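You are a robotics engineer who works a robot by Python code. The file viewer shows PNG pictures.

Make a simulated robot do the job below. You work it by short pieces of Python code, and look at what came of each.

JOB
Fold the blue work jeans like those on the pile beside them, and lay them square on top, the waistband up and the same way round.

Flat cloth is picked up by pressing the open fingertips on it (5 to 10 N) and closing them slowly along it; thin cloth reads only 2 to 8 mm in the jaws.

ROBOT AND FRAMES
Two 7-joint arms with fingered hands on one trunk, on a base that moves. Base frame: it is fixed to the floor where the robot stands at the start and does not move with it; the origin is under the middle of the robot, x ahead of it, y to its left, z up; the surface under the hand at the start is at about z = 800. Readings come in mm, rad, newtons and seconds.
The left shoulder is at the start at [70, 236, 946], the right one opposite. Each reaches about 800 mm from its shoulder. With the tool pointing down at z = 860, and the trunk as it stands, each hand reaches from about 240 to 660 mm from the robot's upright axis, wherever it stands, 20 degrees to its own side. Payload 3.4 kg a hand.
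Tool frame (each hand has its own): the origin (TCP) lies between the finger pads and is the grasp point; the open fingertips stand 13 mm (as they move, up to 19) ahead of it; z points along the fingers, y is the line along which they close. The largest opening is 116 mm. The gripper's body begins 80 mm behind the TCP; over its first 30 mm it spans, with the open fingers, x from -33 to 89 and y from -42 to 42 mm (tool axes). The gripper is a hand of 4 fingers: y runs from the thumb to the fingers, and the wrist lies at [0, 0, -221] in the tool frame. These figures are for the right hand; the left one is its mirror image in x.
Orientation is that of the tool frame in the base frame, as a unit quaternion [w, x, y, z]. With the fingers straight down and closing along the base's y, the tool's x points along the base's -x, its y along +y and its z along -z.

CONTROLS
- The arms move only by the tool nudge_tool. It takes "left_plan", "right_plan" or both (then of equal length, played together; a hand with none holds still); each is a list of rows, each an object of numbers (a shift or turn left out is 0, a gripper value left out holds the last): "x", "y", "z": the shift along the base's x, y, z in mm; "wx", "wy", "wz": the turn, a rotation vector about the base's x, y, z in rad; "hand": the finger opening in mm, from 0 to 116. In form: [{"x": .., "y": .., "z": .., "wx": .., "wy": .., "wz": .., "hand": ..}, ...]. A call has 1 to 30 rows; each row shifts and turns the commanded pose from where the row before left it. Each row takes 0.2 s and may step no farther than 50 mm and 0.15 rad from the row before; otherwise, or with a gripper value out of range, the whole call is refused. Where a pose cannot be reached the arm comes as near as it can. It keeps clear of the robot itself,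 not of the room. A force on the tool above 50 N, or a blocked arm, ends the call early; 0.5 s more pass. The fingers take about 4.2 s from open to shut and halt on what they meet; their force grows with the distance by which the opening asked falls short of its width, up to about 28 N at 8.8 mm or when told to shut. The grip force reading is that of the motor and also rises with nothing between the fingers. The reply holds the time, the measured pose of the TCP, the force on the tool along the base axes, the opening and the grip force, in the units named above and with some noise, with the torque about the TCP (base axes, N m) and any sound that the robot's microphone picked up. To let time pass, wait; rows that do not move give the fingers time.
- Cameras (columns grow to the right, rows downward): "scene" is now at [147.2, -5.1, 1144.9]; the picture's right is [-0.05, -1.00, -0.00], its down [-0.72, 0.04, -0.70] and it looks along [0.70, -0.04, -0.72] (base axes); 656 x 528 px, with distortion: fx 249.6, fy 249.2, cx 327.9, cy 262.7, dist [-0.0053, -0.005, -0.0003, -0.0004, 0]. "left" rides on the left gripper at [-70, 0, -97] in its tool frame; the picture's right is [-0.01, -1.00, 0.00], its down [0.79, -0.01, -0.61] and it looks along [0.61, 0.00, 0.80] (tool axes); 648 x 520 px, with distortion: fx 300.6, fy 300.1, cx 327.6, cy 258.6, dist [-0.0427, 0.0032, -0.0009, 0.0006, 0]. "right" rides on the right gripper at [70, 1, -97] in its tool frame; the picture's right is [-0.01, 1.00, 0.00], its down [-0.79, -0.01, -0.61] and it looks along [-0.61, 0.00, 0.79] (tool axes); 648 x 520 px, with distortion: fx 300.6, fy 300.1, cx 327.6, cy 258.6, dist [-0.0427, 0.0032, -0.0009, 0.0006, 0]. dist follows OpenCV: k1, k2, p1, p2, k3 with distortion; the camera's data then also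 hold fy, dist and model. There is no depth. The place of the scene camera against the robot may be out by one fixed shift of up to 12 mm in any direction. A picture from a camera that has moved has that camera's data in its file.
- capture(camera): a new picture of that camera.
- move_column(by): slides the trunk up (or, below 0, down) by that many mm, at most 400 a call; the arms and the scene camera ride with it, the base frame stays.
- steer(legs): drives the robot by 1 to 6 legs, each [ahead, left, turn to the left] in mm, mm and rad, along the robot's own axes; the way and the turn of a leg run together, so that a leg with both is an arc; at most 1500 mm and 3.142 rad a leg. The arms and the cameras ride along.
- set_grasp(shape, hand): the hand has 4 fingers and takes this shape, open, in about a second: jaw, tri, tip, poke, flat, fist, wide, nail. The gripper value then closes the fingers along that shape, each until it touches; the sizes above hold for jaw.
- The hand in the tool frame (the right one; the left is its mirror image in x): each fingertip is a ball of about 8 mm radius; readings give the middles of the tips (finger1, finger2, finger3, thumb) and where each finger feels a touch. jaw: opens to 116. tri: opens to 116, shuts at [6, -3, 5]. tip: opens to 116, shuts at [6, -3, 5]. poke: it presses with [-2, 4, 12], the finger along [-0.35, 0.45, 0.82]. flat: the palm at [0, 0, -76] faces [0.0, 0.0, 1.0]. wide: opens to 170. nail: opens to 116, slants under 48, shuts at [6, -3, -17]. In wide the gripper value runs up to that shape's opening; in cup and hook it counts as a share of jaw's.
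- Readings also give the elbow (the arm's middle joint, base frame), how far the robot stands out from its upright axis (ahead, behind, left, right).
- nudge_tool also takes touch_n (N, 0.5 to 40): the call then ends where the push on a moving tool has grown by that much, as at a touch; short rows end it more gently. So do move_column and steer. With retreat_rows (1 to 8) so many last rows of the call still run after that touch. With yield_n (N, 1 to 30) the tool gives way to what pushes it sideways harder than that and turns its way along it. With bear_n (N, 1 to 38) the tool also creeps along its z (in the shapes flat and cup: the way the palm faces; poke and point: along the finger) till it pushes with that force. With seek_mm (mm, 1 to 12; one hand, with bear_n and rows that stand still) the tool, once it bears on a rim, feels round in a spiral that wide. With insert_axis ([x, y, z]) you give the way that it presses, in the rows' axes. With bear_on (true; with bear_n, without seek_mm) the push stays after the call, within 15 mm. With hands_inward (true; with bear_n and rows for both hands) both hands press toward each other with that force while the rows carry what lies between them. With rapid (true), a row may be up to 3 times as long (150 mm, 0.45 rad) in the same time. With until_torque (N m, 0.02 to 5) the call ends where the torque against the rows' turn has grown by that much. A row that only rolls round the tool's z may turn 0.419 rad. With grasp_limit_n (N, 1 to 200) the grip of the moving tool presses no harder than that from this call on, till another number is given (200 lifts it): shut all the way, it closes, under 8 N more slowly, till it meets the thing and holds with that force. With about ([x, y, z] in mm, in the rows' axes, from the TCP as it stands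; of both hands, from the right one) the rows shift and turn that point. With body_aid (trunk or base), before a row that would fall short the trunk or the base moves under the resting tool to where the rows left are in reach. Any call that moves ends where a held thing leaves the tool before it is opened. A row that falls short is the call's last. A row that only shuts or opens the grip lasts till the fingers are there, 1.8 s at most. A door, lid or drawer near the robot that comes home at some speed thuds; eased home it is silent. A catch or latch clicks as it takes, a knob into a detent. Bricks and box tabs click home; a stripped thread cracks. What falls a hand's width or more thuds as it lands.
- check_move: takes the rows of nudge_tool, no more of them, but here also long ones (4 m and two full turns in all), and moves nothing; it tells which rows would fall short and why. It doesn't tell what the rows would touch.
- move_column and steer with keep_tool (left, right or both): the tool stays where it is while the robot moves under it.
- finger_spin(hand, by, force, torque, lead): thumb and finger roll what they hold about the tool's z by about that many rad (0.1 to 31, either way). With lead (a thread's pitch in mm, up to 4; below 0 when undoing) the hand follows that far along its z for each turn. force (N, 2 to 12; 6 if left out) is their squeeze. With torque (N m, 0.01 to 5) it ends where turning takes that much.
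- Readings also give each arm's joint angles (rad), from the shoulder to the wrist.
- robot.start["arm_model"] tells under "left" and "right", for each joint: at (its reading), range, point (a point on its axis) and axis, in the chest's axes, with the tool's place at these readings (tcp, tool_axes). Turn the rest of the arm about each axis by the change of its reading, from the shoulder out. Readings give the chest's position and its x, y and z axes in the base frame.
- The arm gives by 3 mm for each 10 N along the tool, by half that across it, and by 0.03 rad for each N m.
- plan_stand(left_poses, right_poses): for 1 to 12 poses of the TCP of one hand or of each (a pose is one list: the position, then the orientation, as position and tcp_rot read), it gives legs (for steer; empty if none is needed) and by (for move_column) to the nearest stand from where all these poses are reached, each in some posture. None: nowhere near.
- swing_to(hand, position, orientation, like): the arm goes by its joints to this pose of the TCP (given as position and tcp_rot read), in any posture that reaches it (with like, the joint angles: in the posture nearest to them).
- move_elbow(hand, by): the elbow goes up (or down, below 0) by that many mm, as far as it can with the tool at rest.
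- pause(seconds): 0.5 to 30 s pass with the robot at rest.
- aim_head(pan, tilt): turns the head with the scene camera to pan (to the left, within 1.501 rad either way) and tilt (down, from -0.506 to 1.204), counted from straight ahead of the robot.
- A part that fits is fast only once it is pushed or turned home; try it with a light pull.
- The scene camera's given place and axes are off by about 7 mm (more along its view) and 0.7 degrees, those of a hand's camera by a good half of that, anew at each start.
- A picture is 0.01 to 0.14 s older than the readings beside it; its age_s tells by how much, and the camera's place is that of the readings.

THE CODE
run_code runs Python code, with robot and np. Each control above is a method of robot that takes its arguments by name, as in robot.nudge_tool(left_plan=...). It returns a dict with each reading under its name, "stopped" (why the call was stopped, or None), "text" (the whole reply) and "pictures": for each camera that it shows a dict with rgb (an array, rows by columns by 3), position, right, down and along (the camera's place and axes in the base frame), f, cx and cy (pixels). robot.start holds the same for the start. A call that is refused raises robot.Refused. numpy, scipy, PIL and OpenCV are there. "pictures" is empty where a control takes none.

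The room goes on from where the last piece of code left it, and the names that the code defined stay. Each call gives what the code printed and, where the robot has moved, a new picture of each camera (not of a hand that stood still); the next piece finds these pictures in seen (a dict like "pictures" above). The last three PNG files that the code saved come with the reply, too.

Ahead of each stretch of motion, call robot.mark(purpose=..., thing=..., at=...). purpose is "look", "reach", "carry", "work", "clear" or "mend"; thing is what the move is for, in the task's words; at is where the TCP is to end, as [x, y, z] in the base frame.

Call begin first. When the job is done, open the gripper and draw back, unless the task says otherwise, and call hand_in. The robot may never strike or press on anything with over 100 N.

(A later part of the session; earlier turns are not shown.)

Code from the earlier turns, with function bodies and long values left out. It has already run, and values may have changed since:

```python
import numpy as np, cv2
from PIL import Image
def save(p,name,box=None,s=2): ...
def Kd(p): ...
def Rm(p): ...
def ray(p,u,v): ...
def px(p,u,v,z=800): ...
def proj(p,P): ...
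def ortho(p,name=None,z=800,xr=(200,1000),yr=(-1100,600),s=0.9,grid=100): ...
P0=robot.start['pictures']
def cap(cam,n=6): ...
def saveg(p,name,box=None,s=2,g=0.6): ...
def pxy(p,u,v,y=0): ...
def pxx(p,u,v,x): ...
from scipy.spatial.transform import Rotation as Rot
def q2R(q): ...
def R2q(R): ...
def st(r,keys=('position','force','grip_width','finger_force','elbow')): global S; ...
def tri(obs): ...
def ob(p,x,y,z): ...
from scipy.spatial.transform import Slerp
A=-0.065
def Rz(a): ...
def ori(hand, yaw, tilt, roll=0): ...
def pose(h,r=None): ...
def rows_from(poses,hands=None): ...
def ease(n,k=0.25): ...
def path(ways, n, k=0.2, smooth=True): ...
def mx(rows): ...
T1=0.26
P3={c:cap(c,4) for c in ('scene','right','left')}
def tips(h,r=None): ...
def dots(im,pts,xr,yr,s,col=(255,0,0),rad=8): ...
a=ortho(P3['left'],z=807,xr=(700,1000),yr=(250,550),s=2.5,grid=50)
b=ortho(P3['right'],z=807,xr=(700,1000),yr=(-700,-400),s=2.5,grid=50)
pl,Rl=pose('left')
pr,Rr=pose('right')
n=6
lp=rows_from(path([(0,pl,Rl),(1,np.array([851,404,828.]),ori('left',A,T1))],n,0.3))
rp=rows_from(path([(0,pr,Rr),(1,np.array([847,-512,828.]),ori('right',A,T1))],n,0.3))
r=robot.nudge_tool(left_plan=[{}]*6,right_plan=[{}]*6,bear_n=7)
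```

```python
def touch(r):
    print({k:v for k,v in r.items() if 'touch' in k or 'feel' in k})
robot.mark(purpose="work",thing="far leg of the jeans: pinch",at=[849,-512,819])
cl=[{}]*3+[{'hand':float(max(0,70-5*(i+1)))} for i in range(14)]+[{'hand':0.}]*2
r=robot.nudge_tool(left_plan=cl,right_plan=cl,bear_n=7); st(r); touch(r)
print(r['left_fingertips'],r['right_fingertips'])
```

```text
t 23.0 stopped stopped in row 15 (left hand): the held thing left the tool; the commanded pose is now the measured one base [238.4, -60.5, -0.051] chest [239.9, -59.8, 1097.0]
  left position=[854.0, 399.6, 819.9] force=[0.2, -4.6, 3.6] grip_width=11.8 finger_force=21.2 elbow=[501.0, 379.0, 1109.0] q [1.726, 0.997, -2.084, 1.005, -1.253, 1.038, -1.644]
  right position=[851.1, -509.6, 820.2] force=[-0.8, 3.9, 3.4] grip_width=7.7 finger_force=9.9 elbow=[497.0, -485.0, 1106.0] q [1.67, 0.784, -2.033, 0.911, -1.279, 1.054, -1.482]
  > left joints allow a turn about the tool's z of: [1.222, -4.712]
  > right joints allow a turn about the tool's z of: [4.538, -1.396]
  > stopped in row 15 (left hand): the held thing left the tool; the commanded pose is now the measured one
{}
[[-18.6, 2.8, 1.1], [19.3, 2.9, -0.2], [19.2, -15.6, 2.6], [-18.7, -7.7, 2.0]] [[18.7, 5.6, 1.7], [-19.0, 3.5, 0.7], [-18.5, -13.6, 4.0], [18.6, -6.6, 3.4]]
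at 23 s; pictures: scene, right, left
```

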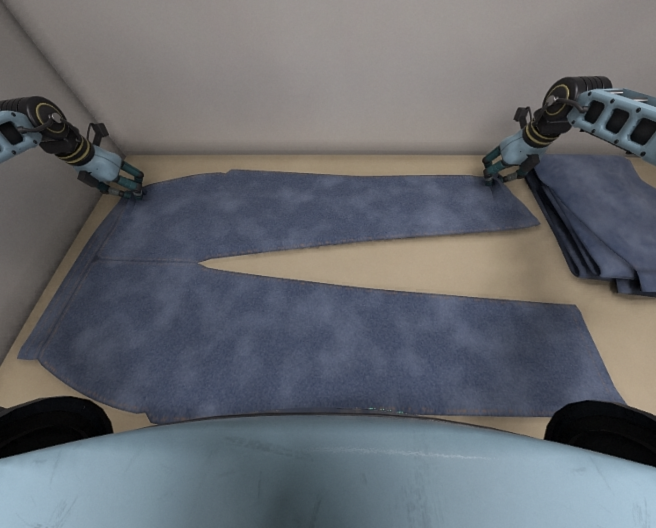

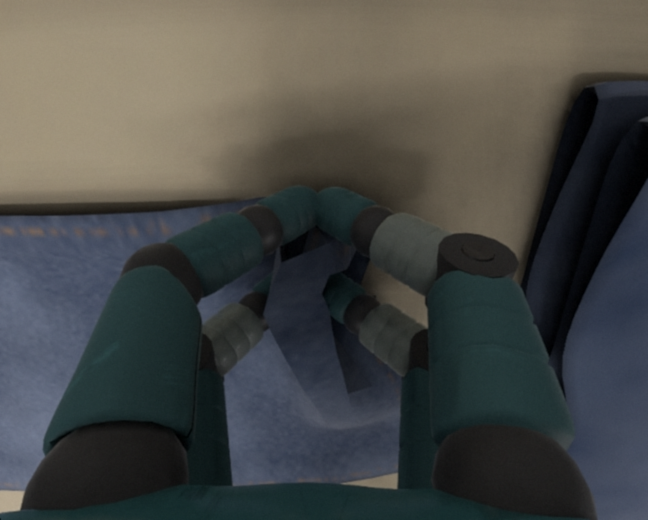

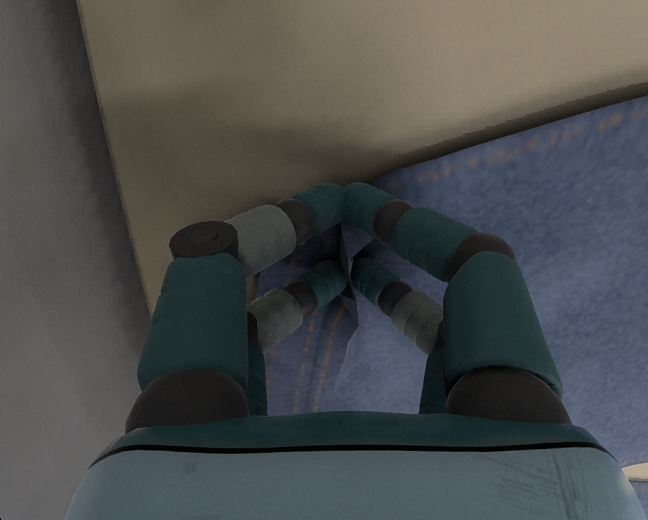

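```python
a=cap('left',3); b=cap('right',3)
saveg(a,'l0.png',(220,160,470,420),3.5,0.6); saveg(b,'r0.png',(200,160,450,450),3.2,0.6)
print(S['text'])
```

```text
clock: 23.0
left_position: [854.0, 399.6, 819.9]
left_tcp_rot: [0.128, 0.03, 0.991, -0.011]
left_force: [0.2, -4.6, 3.6]
left_mean force: [0.29, -0.94, 6.45]
left_wrist_torque: [-0.22, 0.2, 0.05]
left_grip_width: 11.8
left_finger_force: 21.2
left_shape: jaw
left_fingertips: [[-18.6, 2.8, 1.1], [19.3, 2.9, -0.2], [19.2, -15.6, 2.6], [-18.7, -7.7, 2.0]]
left_joint angles: [1.726, 0.997, -2.084, 1.005, -1.253, 1.038, -1.644]
left_elbow: [501.0, 379.0, 1109.0]
right_position: [851.1, -509.6, 820.2]
right_tcp_rot: [0.0, 0.991, -0.033, 0.127]
right_force: [-0.8, 3.9, 3.4]
right_mean force: [-0.48, 1.84, 6.46]
right_wrist_torque: [0.13, 0.14, -0.05]
right_grip_width: 7.7
right_finger_force: 9.9
right_shape: jaw
right_fingertips: [[18.7, 5.6, 1.7], [-19.0, 3.5, 0.7], [-18.5, -13.6, 4.0], [18.6, -6.6, 3.4]]
right_joint angles: [1.67, 0.784, -2.033, 0.911, -1.279, 1.054, -1.482]
right_elbow: [497.0, -485.0, 1106.0]
left joints allow a turn about the tool's z of: [1.222, -4.712]
right joints allow a turn about the tool's z of: [4.538, -1.396]
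trunk travel left (down, up): [-604.0, 336.0]
robot x, y, heading: [238.4, -60.5, -0.051]
stands out: [700.0, 260.0, 540.0, 490.0]
chest position: [239.9, -59.8, 1097.0]
chest axes: [[0.9986, -0.0531, -0.002], [0.0531, 0.9986, -0.0002], [0.002, 0.0001, 1.0]]
head pan, tilt: [-0.002, 1.052]
stopped in row 15 (left hand): the held thing left the tool; the commanded pose is now the measured one
at 23 s; pictures: l0.png, r0.png
```

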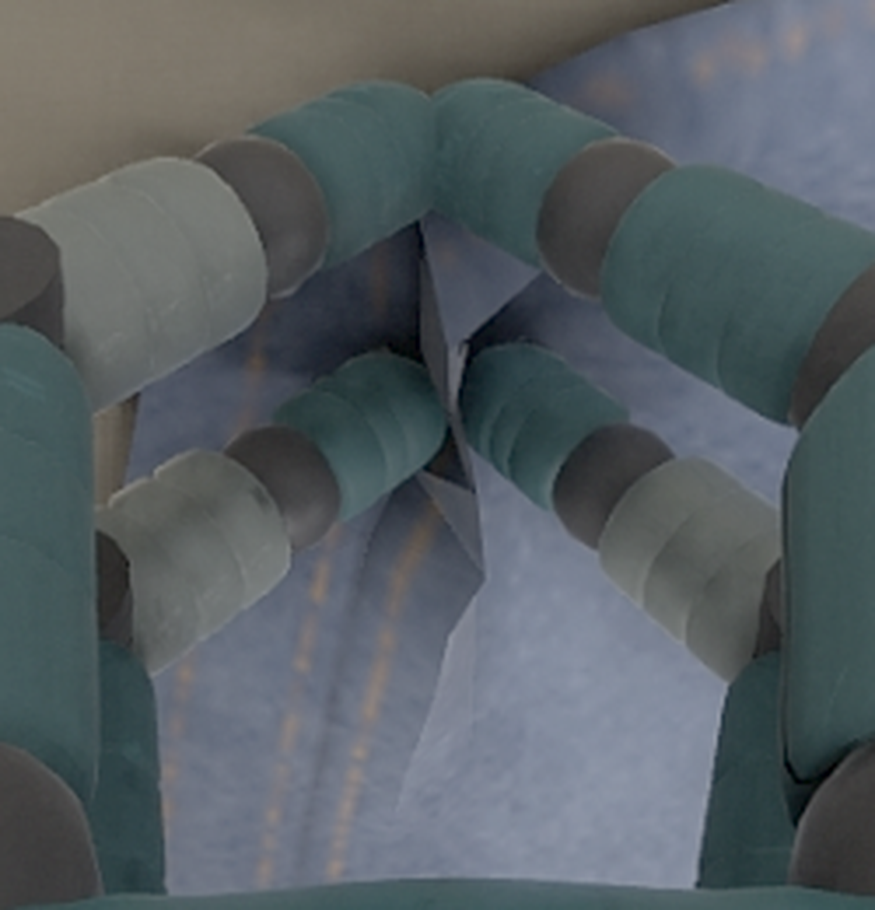

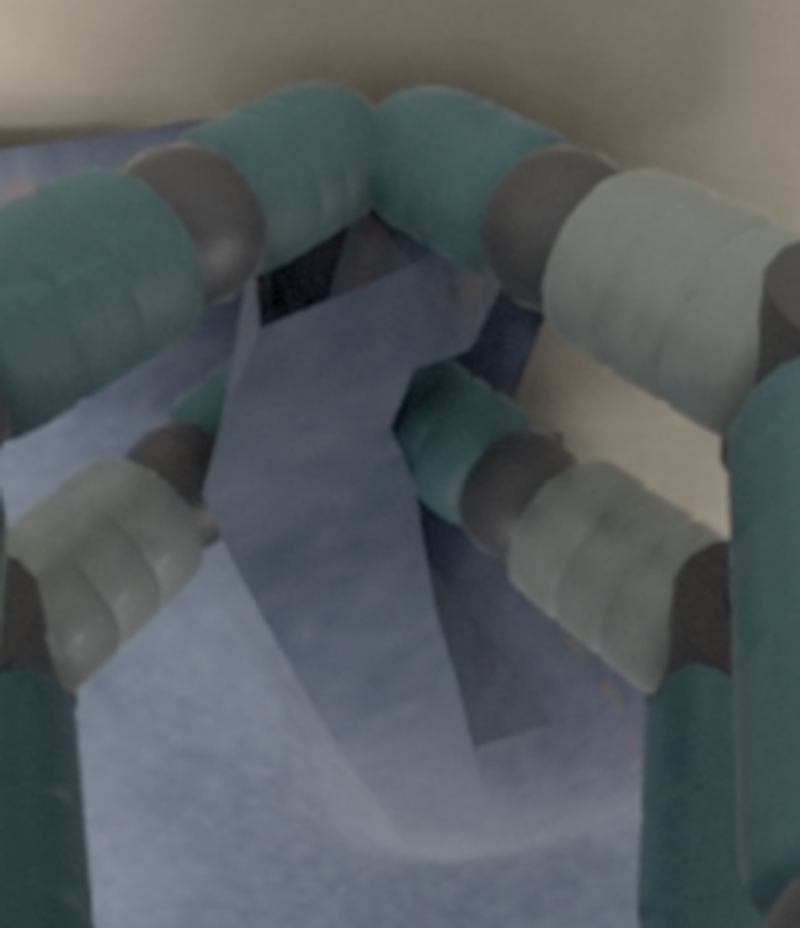

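```python
robot.mark(purpose="work",thing="far leg of the jeans: fold onto the near leg",at=[835,-510,885])
up=[{'hand':0.}]*2+[dict(z=4),dict(z=7,x=-1),dict(z=10,x=-2),dict(z=12,x=-3),dict(z=14,x=-4),dict(z=12,x=-4),dict(z=8,x=-3)]
r=robot.nudge_tool(left_plan=up,right_plan=up); st(r)
print(r['left_fingertips'],r['right_fingertips'])
```

```text
t 26.1 stopped None base [238.4, -60.5, -0.051] chest [241.0, -59.7, 1097.1]
  left position=[837.2, 400.5, 884.8] force=[0.6, -3.9, -0.8] grip_width=0.0 finger_force=28.2 elbow=[474.0, 398.0, 1131.0] q [1.902, 1.107, -2.066, 1.166, -1.346, 1.185, -1.571]
  right position=[834.7, -509.6, 883.7] force=[-0.1, 4.5, -2.1] grip_width=0.0 finger_force=27.6 elbow=[472.0, -506.0, 1135.0] q [1.836, 0.894, -2.03, 1.091, -1.342, 1.171, -1.407]
  > left joints allow a turn about the tool's z of: [1.396, -4.538]
  > right joints allow a turn about the tool's z of: [4.538, -1.571]
[[-19.3, 4.2, 6.1], [18.9, -0.5, -0.5], [19.2, -15.6, 2.6], [-18.7, -3.6, 4.8]] [[18.9, 5.7, 5.3], [-18.7, 3.5, 1.2], [-19.1, -13.4, 3.9], [18.8, -2.8, 5.0]]
at 26 s; pictures: scene, right, left
```

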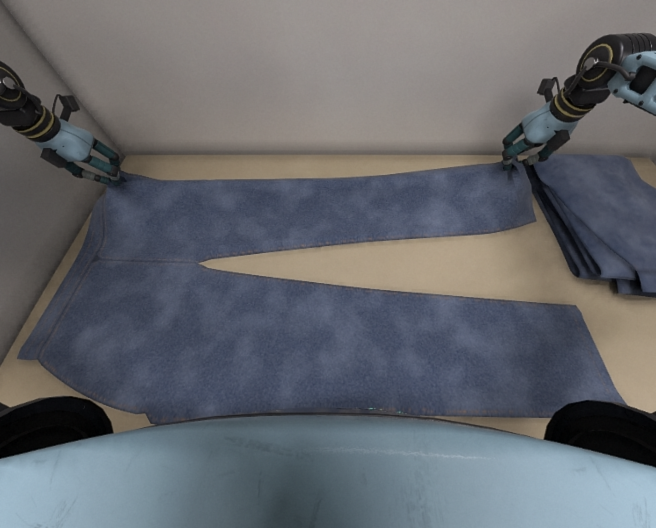

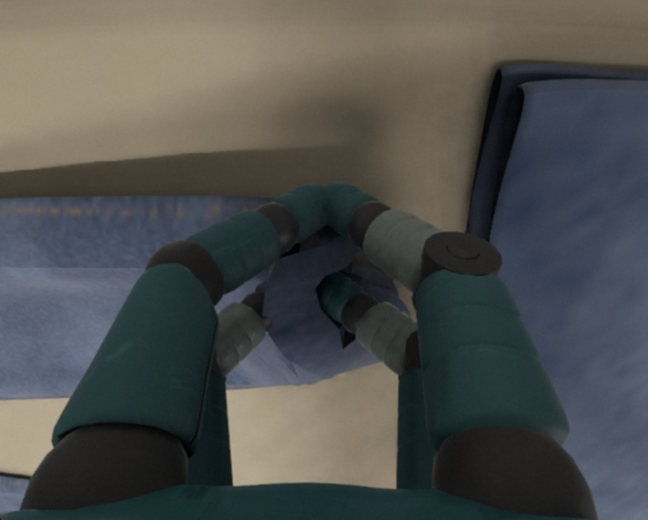

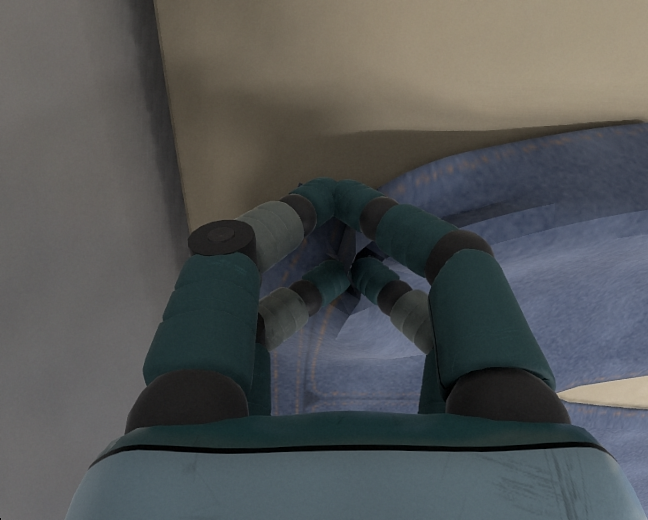

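```python
def wall_gap(r):
    e=r['left_elbow']; return round(500+0.065*(870-e[0])-e[1]-75)
pl,Rl=pose('left'); pr,Rr=pose('right'); n=7
lp=rows_from(path([(0,pl,Rl),(0.5,np.array([821,401,912.]),ori('left',A,T1)),(1,np.array([800,402,936.]),ori('left',A,T1))],n,0.3))
rp=rows_from(path([(0,pr,Rr),(0.5,np.array([815,-504,938.]),ori('right',A,T1)),(1,np.array([783,-498,981.]),ori('right',A,T1))],n,0.3))
robot.mark(purpose="work",thing="far leg of the jeans: fold onto the near leg",at=[783,-498,981])
r=robot.nudge_tool(left_plan=lp,right_plan=rp); st(r); print(wall_gap(r),r['stands out'])
ortho(P0['left'],'o0.png',z=0,xr=(-1800,400),yr=(-1500,1000),s=0.45,grid=200)
```

```text
t 29.0 stopped None base [238.4, -60.5, -0.053] chest [240.8, -59.7, 1097.4]
  left position=[800.1, 402.3, 935.7] force=[0.8, -3.0, -1.3] grip_width=0.0 finger_force=28.4 elbow=[436.0, 418.0, 1138.0] q [2.063, 1.255, -2.039, 1.372, -1.45, 1.34, -1.494]
  right position=[783.0, -498.7, 981.0] force=[0.1, 3.1, -2.7] grip_width=0.0 finger_force=28.0 elbow=[422.0, -533.0, 1168.0] q [2.121, 1.063, -2.035, 1.386, -1.396, 1.393, -1.283]
  > left joints allow a turn about the tool's z of: [1.396, -4.538]
  > right joints allow a turn about the tool's z of: [4.363, -1.571]
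35 [630.0, 260.0, 560.0, 530.0]
at 29 s; pictures: scene, right, left, o0.png
```

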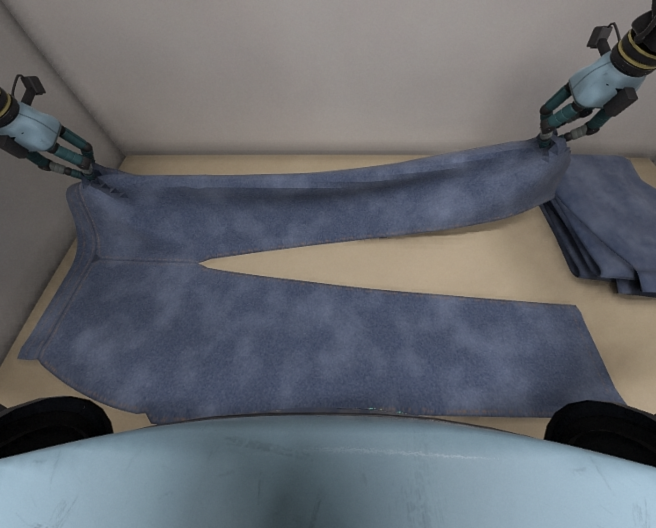

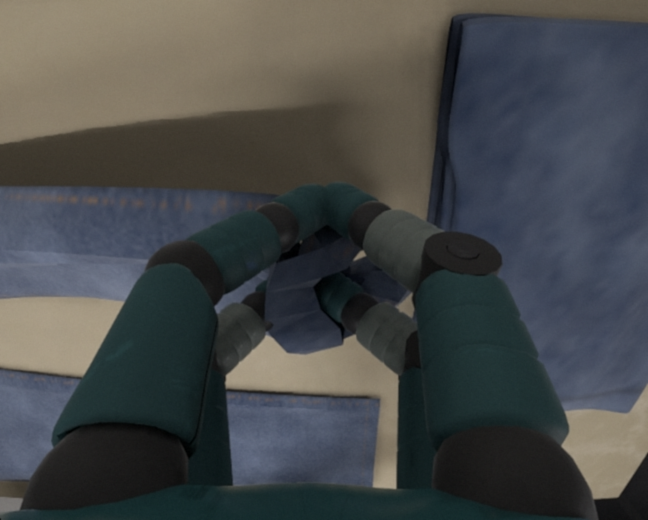

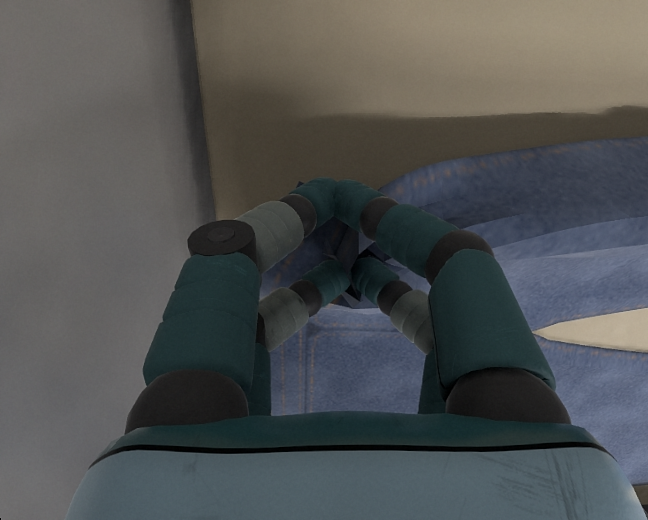

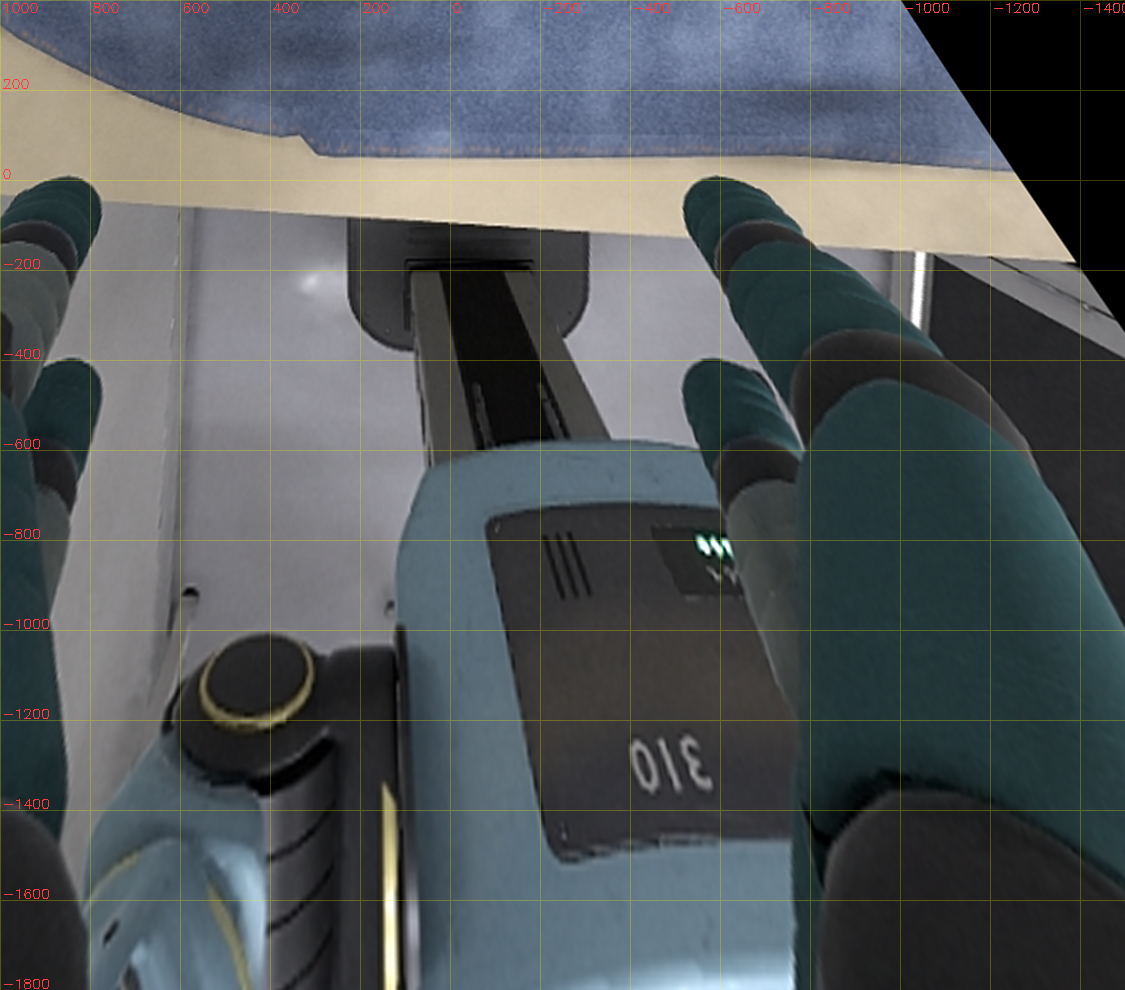

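```python
robot.mark(purpose="work",thing="far leg of the jeans: fold onto the near leg",at=[548,-486,981])
r=robot.steer(legs=[[-235,0,0]]); st(r); print(wall_gap(r),r['stands out'])
```

```text
t 32.3 stopped None base [-0.3, -50.4, -0.046] chest [3.1, -47.8, 1097.4]
  left position=[558.3, 418.3, 936.7] force=[0.6, -3.5, -0.4] grip_width=0.0 finger_force=28.2 elbow=[195.0, 432.0, 1138.0] q [2.063, 1.257, -2.039, 1.375, -1.45, 1.342, -1.492]
  right position=[548.6, -482.5, 981.8] force=[0.2, 2.5, -2.4] grip_width=0.0 finger_force=27.6 elbow=[189.0, -519.0, 1168.0] q [2.121, 1.063, -2.035, 1.384, -1.396, 1.395, -1.283]
37 [630.0, 260.0, 560.0, 530.0]
at 33 s; pictures: scene, right, left
```

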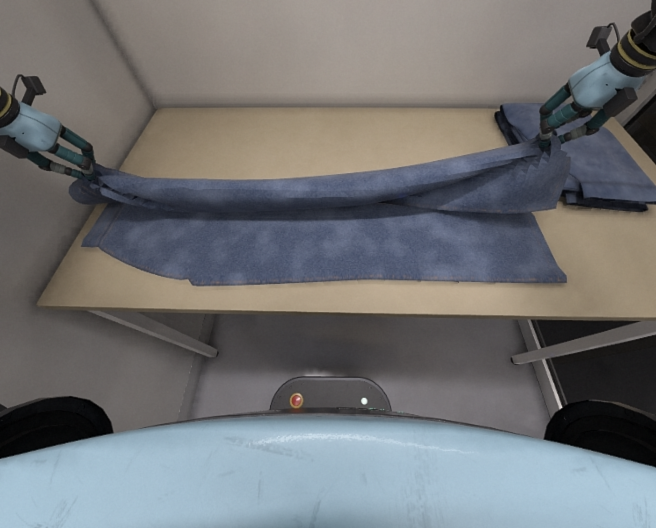

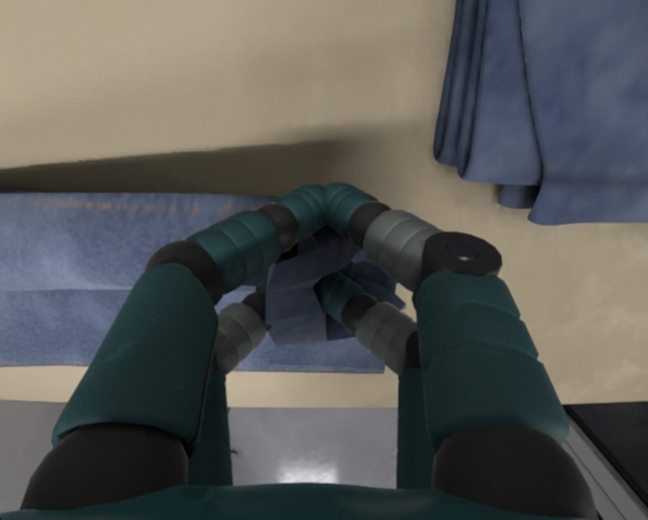

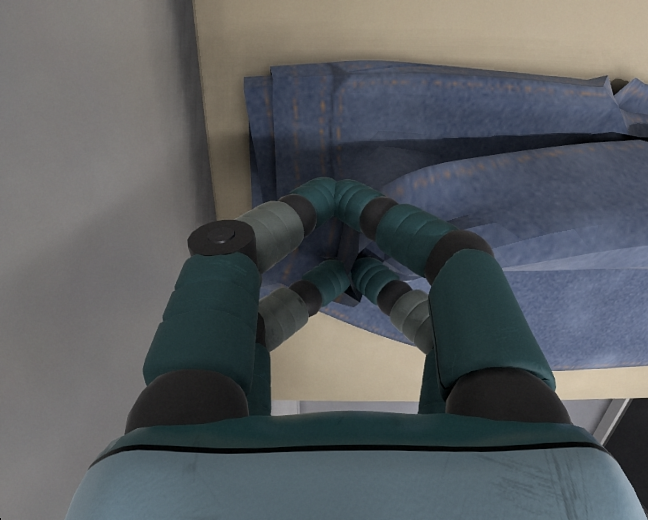

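```python
P4={c:cap(c,4) for c in ('scene','right','left')}
saveg(P4['scene'],'s1.png',(30,110,620,310),2.7,0.6)
saveg(P4['left'],'l0.png',(200,40,648,420),3,0.6)
ortho(P4['scene'],'o1.png',z=805,xr=(250,1050),yr=(-950,600),s=1.0)
```

```text
at 34 s; pictures: s1.png, l0.png, o1.png
```

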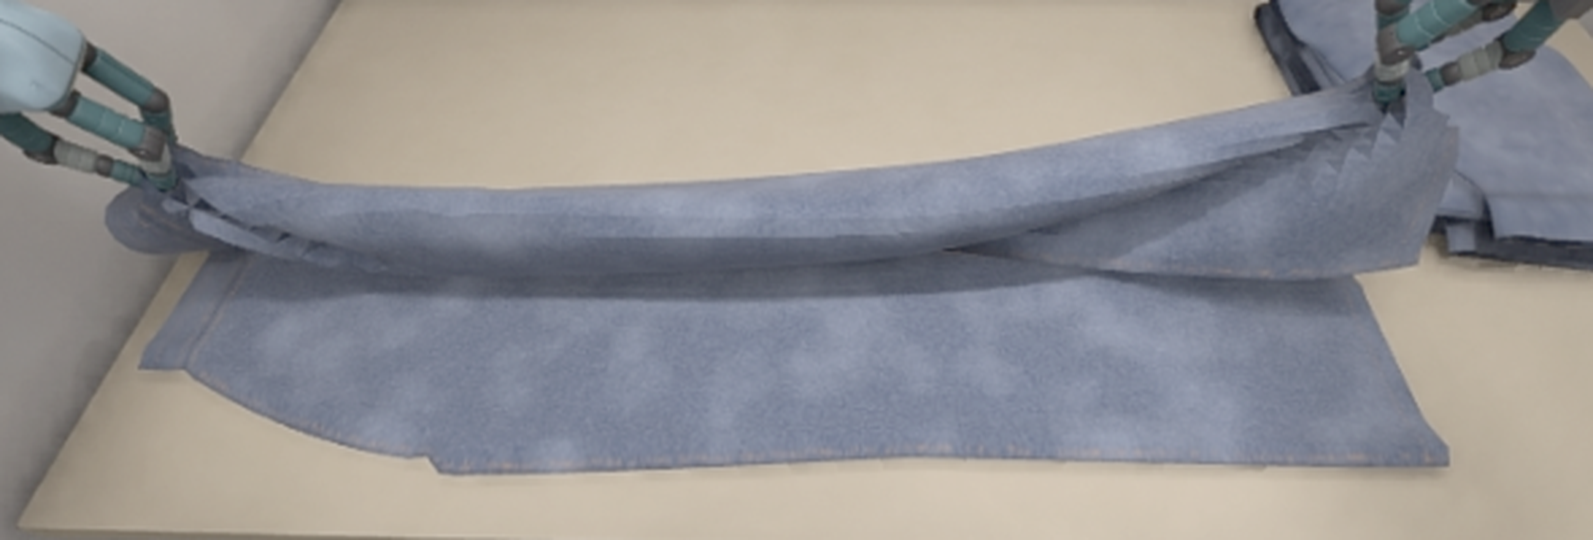

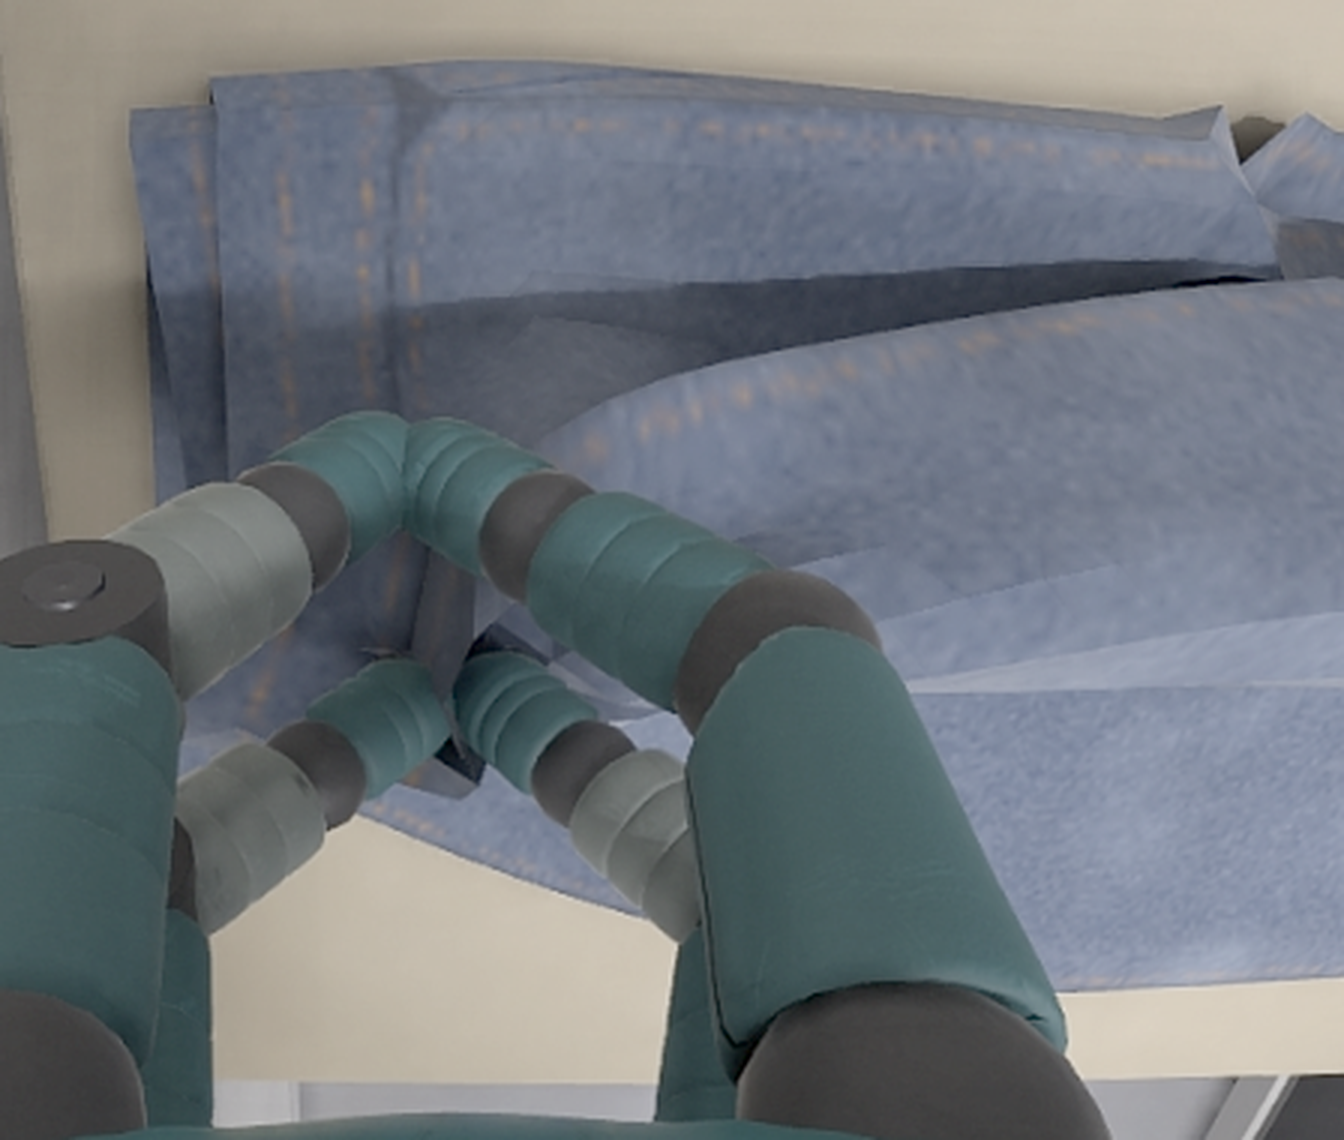

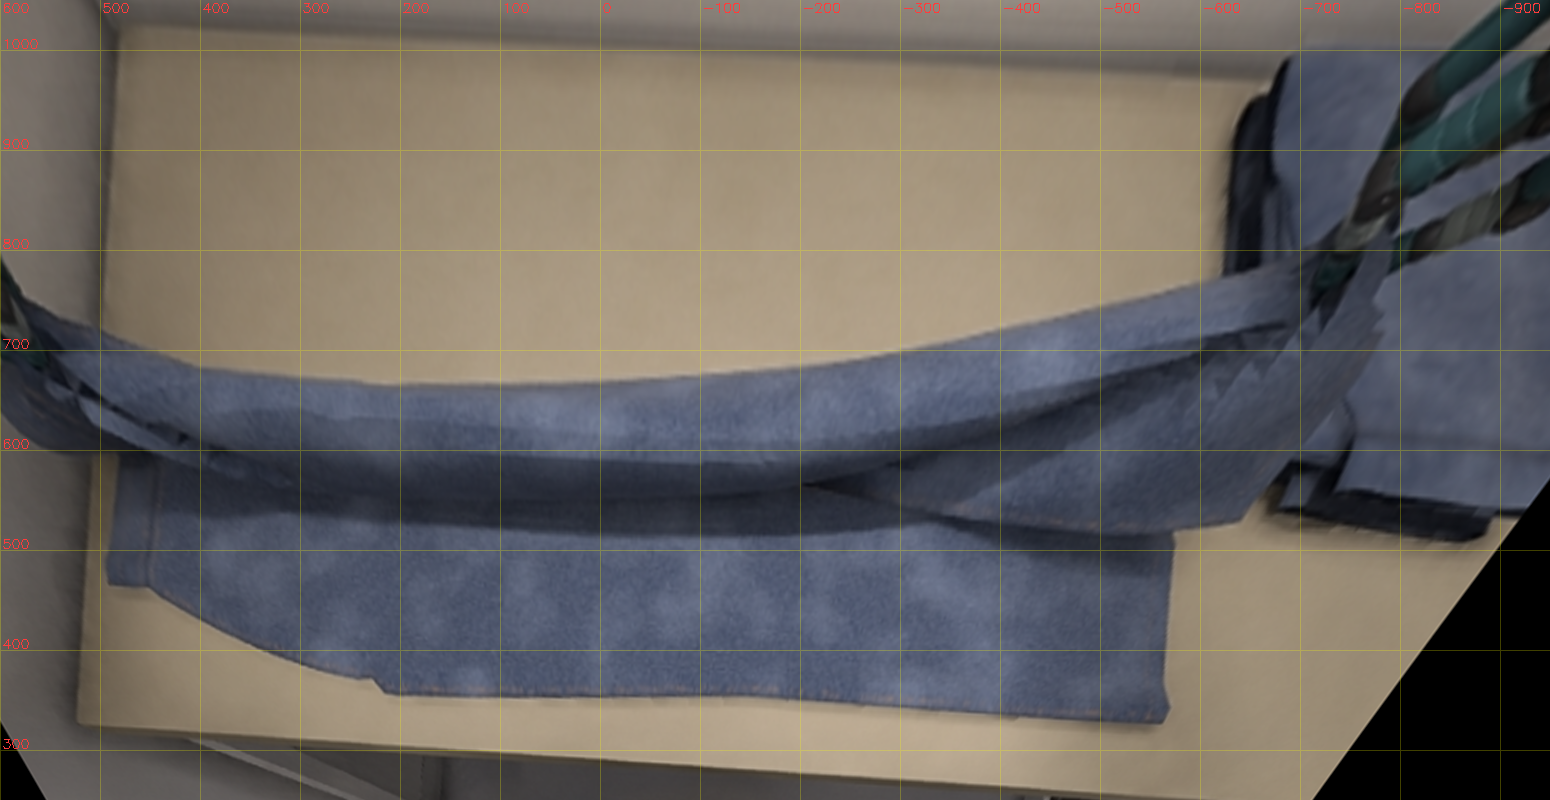

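```python
robot.mark(purpose="work",thing="far leg of the jeans: fold onto the near leg",at=[549,-483,982])
r=robot.steer(legs=[[-70,-30,0]],keep_tool='both'); st(r); print(wall_gap(r),r['stands out'])
def tcp_for(hand,pinch,R):
    off=np.array([19.,0,4]) if hand=='left' else np.array([-19.,0,4])
    return np.array(pinch,float)-R.apply(off)
def pinch_of(hand,r=None):
    p,R=pose(hand,r); off=np.array([19.,0,4]) if hand=='left' else np.array([-19.,0,4]); return p+R.apply(off)
print(pinch_of('left'),pinch_of('right'))
pl,Rl=pose('left'); pr,Rr=pose('right'); n=14
RL=ori('left',A+0.2,1.45); RR=ori('right',A-0.05,1.45)
lp=rows_from(path([(0,pl,Rl),(1,tcp_for('left',[520,420,910],RL),RL)],n,0.25))
rp=rows_from(path([(0,pr,Rr),(1,tcp_for('right',[455,-472,945],RR),RR)],n,0.25))
print(mx(lp),mx(rp))
print(robot.check_move(left_plan=lp+[dict(x=-35,z=-65)],right_plan=rp+[dict(x=-85,z=-100)])['text'])
```

```text
t 36.4 stopped None base [-72.0, -70.9, -0.046] chest [-65.6, -73.7, 1097.4]
  left position=[560.8, 419.2, 935.5] force=[0.7, -3.0, -0.3] grip_width=0.0 finger_force=28.0 elbow=[203.0, 350.0, 1141.0] q [1.861, 0.909, -1.97, 0.752, -1.276, 1.328, -1.777]
  right position=[550.8, -481.5, 980.1] force=[0.3, 3.3, -1.6] grip_width=0.0 finger_force=27.8 elbow=[186.0, -490.0, 1171.0] q [1.967, 0.754, -1.976, 0.977, -1.314, 1.372, -1.379]
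118 [700.0, 260.0, 570.0, 470.0]
[543.48303284 420.1509255  926.76968563] [ 533.47139555 -480.46430823  971.40248251]
(np.float64(4.1), np.float64(0.114)) (np.float64(9.4), np.float64(0.113))
every row is in reach
left fingertips at the last pose, as now bent (base frame): [[490.0, 426.0, 883.0], [481.0, 419.0, 846.0], [485.0, 405.0, 845.0], [489.0, 416.0, 883.0]]
right fingertips at the last pose, as now bent (base frame): [[375.0, -479.0, 883.0], [367.0, -475.0, 845.0], [371.0, -460.0, 845.0], [374.0, -470.0, 883.0]]
at 37 s; pictures: scene
```

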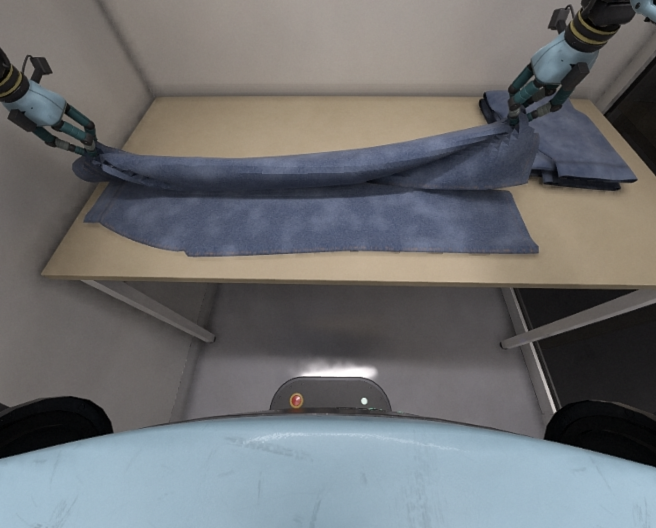

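```python
robot.mark(purpose="work",thing="far leg of the jeans: fold onto the near leg",at=tcp_for('right',[455,-472,945],RR).round().tolist())
r=robot.nudge_tool(left_plan=lp,right_plan=rp); st(r); print(wall_gap(r),r['stands out'])
P5={c:cap(c,3) for c in ('scene',)}
saveg(P5['scene'],'s1.png',(0,90,656,310),2.4,0.6)
```

```text
t 43.8 stopped None base [-72.0, -70.8, -0.046] chest [-68.0, -73.7, 1097.4]
  left position=[517.0, 419.0, 929.7] force=[4.9, -5.3, -0.5] grip_width=0.0 finger_force=28.2 elbow=[16.0, 313.0, 870.0] q [-0.12, 0.548, 0.482, 1.848, -2.389, 0.492, -1.728]
  right position=[452.3, -472.0, 964.2] force=[1.0, 2.0, -3.2] grip_width=0.0 finger_force=27.9 elbow=[-47.0, -462.0, 869.1] q [-0.246, 0.552, 0.305, 2.267, -2.831, 0.648, -1.243]
  > left joints allow a turn about the tool's z of: [2.094, -6.283]
  > right joints allow a turn about the tool's z of: [1.92, -1.745]
168 [580.0, 260.0, 560.0, 450.0]
at 44 s; pictures: scene, right, left, s1.png
```

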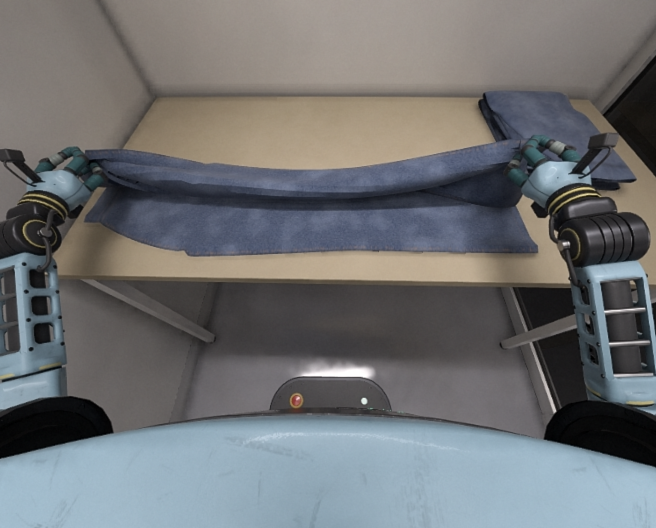

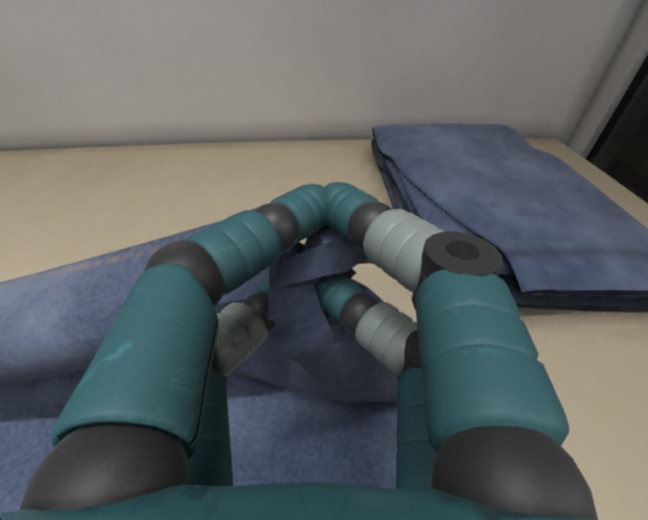

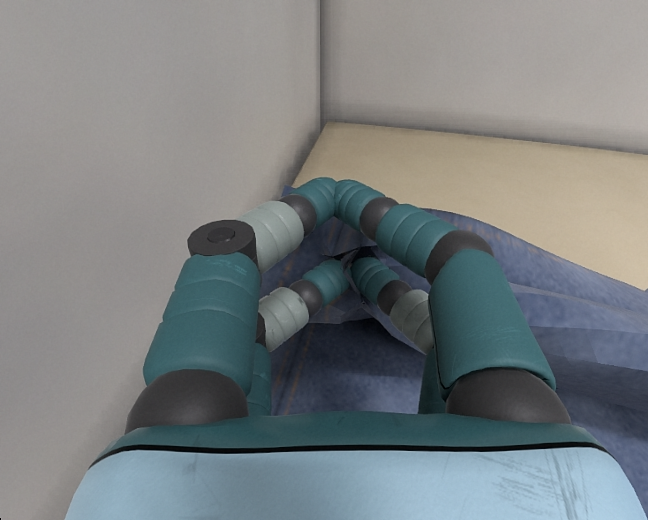

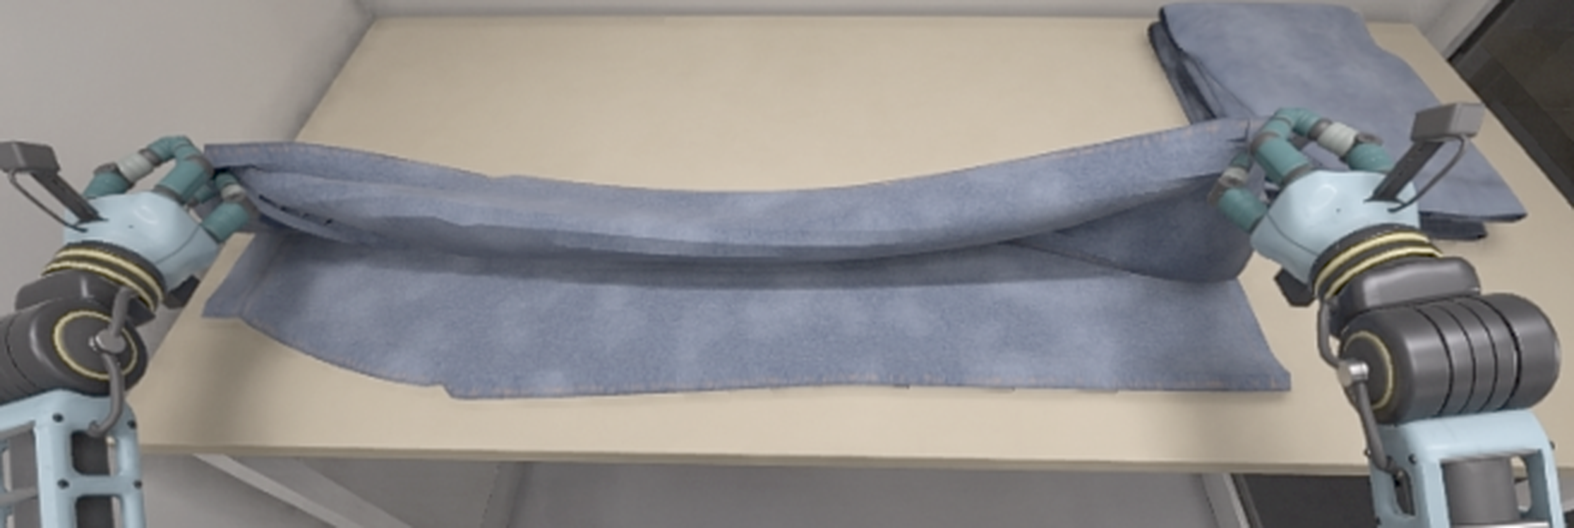

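```python
pl,Rl=pose('left'); pr,Rr=pose('right'); n=10
RL=ori('left',A+0.15,1.5); RR=ori('right',A-0.05,1.5)
lp=rows_from(path([(0,pl,Rl),(1,tcp_for('left',[497,421,858],RL),RL)],n,0.25))
rp=rows_from(path([(0,pr,Rr),(0.5,tcp_for('right',[418,-474,910],RR),Slerp([0,1],Rot.concatenate([Rr,RR]))(0.5)),(1,tcp_for('right',[388,-474,862],RR),RR)],n,0.25))
robot.mark(purpose="work",thing="far leg of the jeans: lay on the near leg",at=tcp_for('right',[388,-474,862],RR).round().tolist())
r=robot.nudge_tool(left_plan=lp,right_plan=rp); st(r); print(wall_gap(r),r['stands out'])
P5={c:cap(c,3) for c in ('scene',)}
saveg(P5['scene'],'s1.png',(0,90,656,310),2.4,0.6)
ortho(P5['scene'],'o1.png',z=805,xr=(250,1050),yr=(-950,600),s=1.0)
```

```text
t 46.6 stopped None base [-72.0, -70.8, -0.046] chest [-68.9, -73.3, 1098.0]
  left position=[494.2, 420.8, 877.2] force=[4.2, -4.0, 0.8] grip_width=0.0 finger_force=28.8 elbow=[-25.0, 338.0, 893.0] q [-0.337, 0.667, 0.405, 1.77, -2.121, 0.154, -1.859]
  right position=[385.7, -472.6, 881.8] force=[0.6, 1.6, -2.0] grip_width=0.0 finger_force=27.8 elbow=[-130.0, -381.0, 860.0] q [-0.553, 0.234, 0.384, 2.264, -2.527, 0.29, -1.778]
  > left joints allow a turn about the tool's z of: [1.92, -6.283]
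  > right joints allow a turn about the tool's z of: [1.571, -1.571]
145 [560.0, 260.0, 560.0, 420.0]
at 47 s; pictures: scene, right, left, s1.png, o1.png
```

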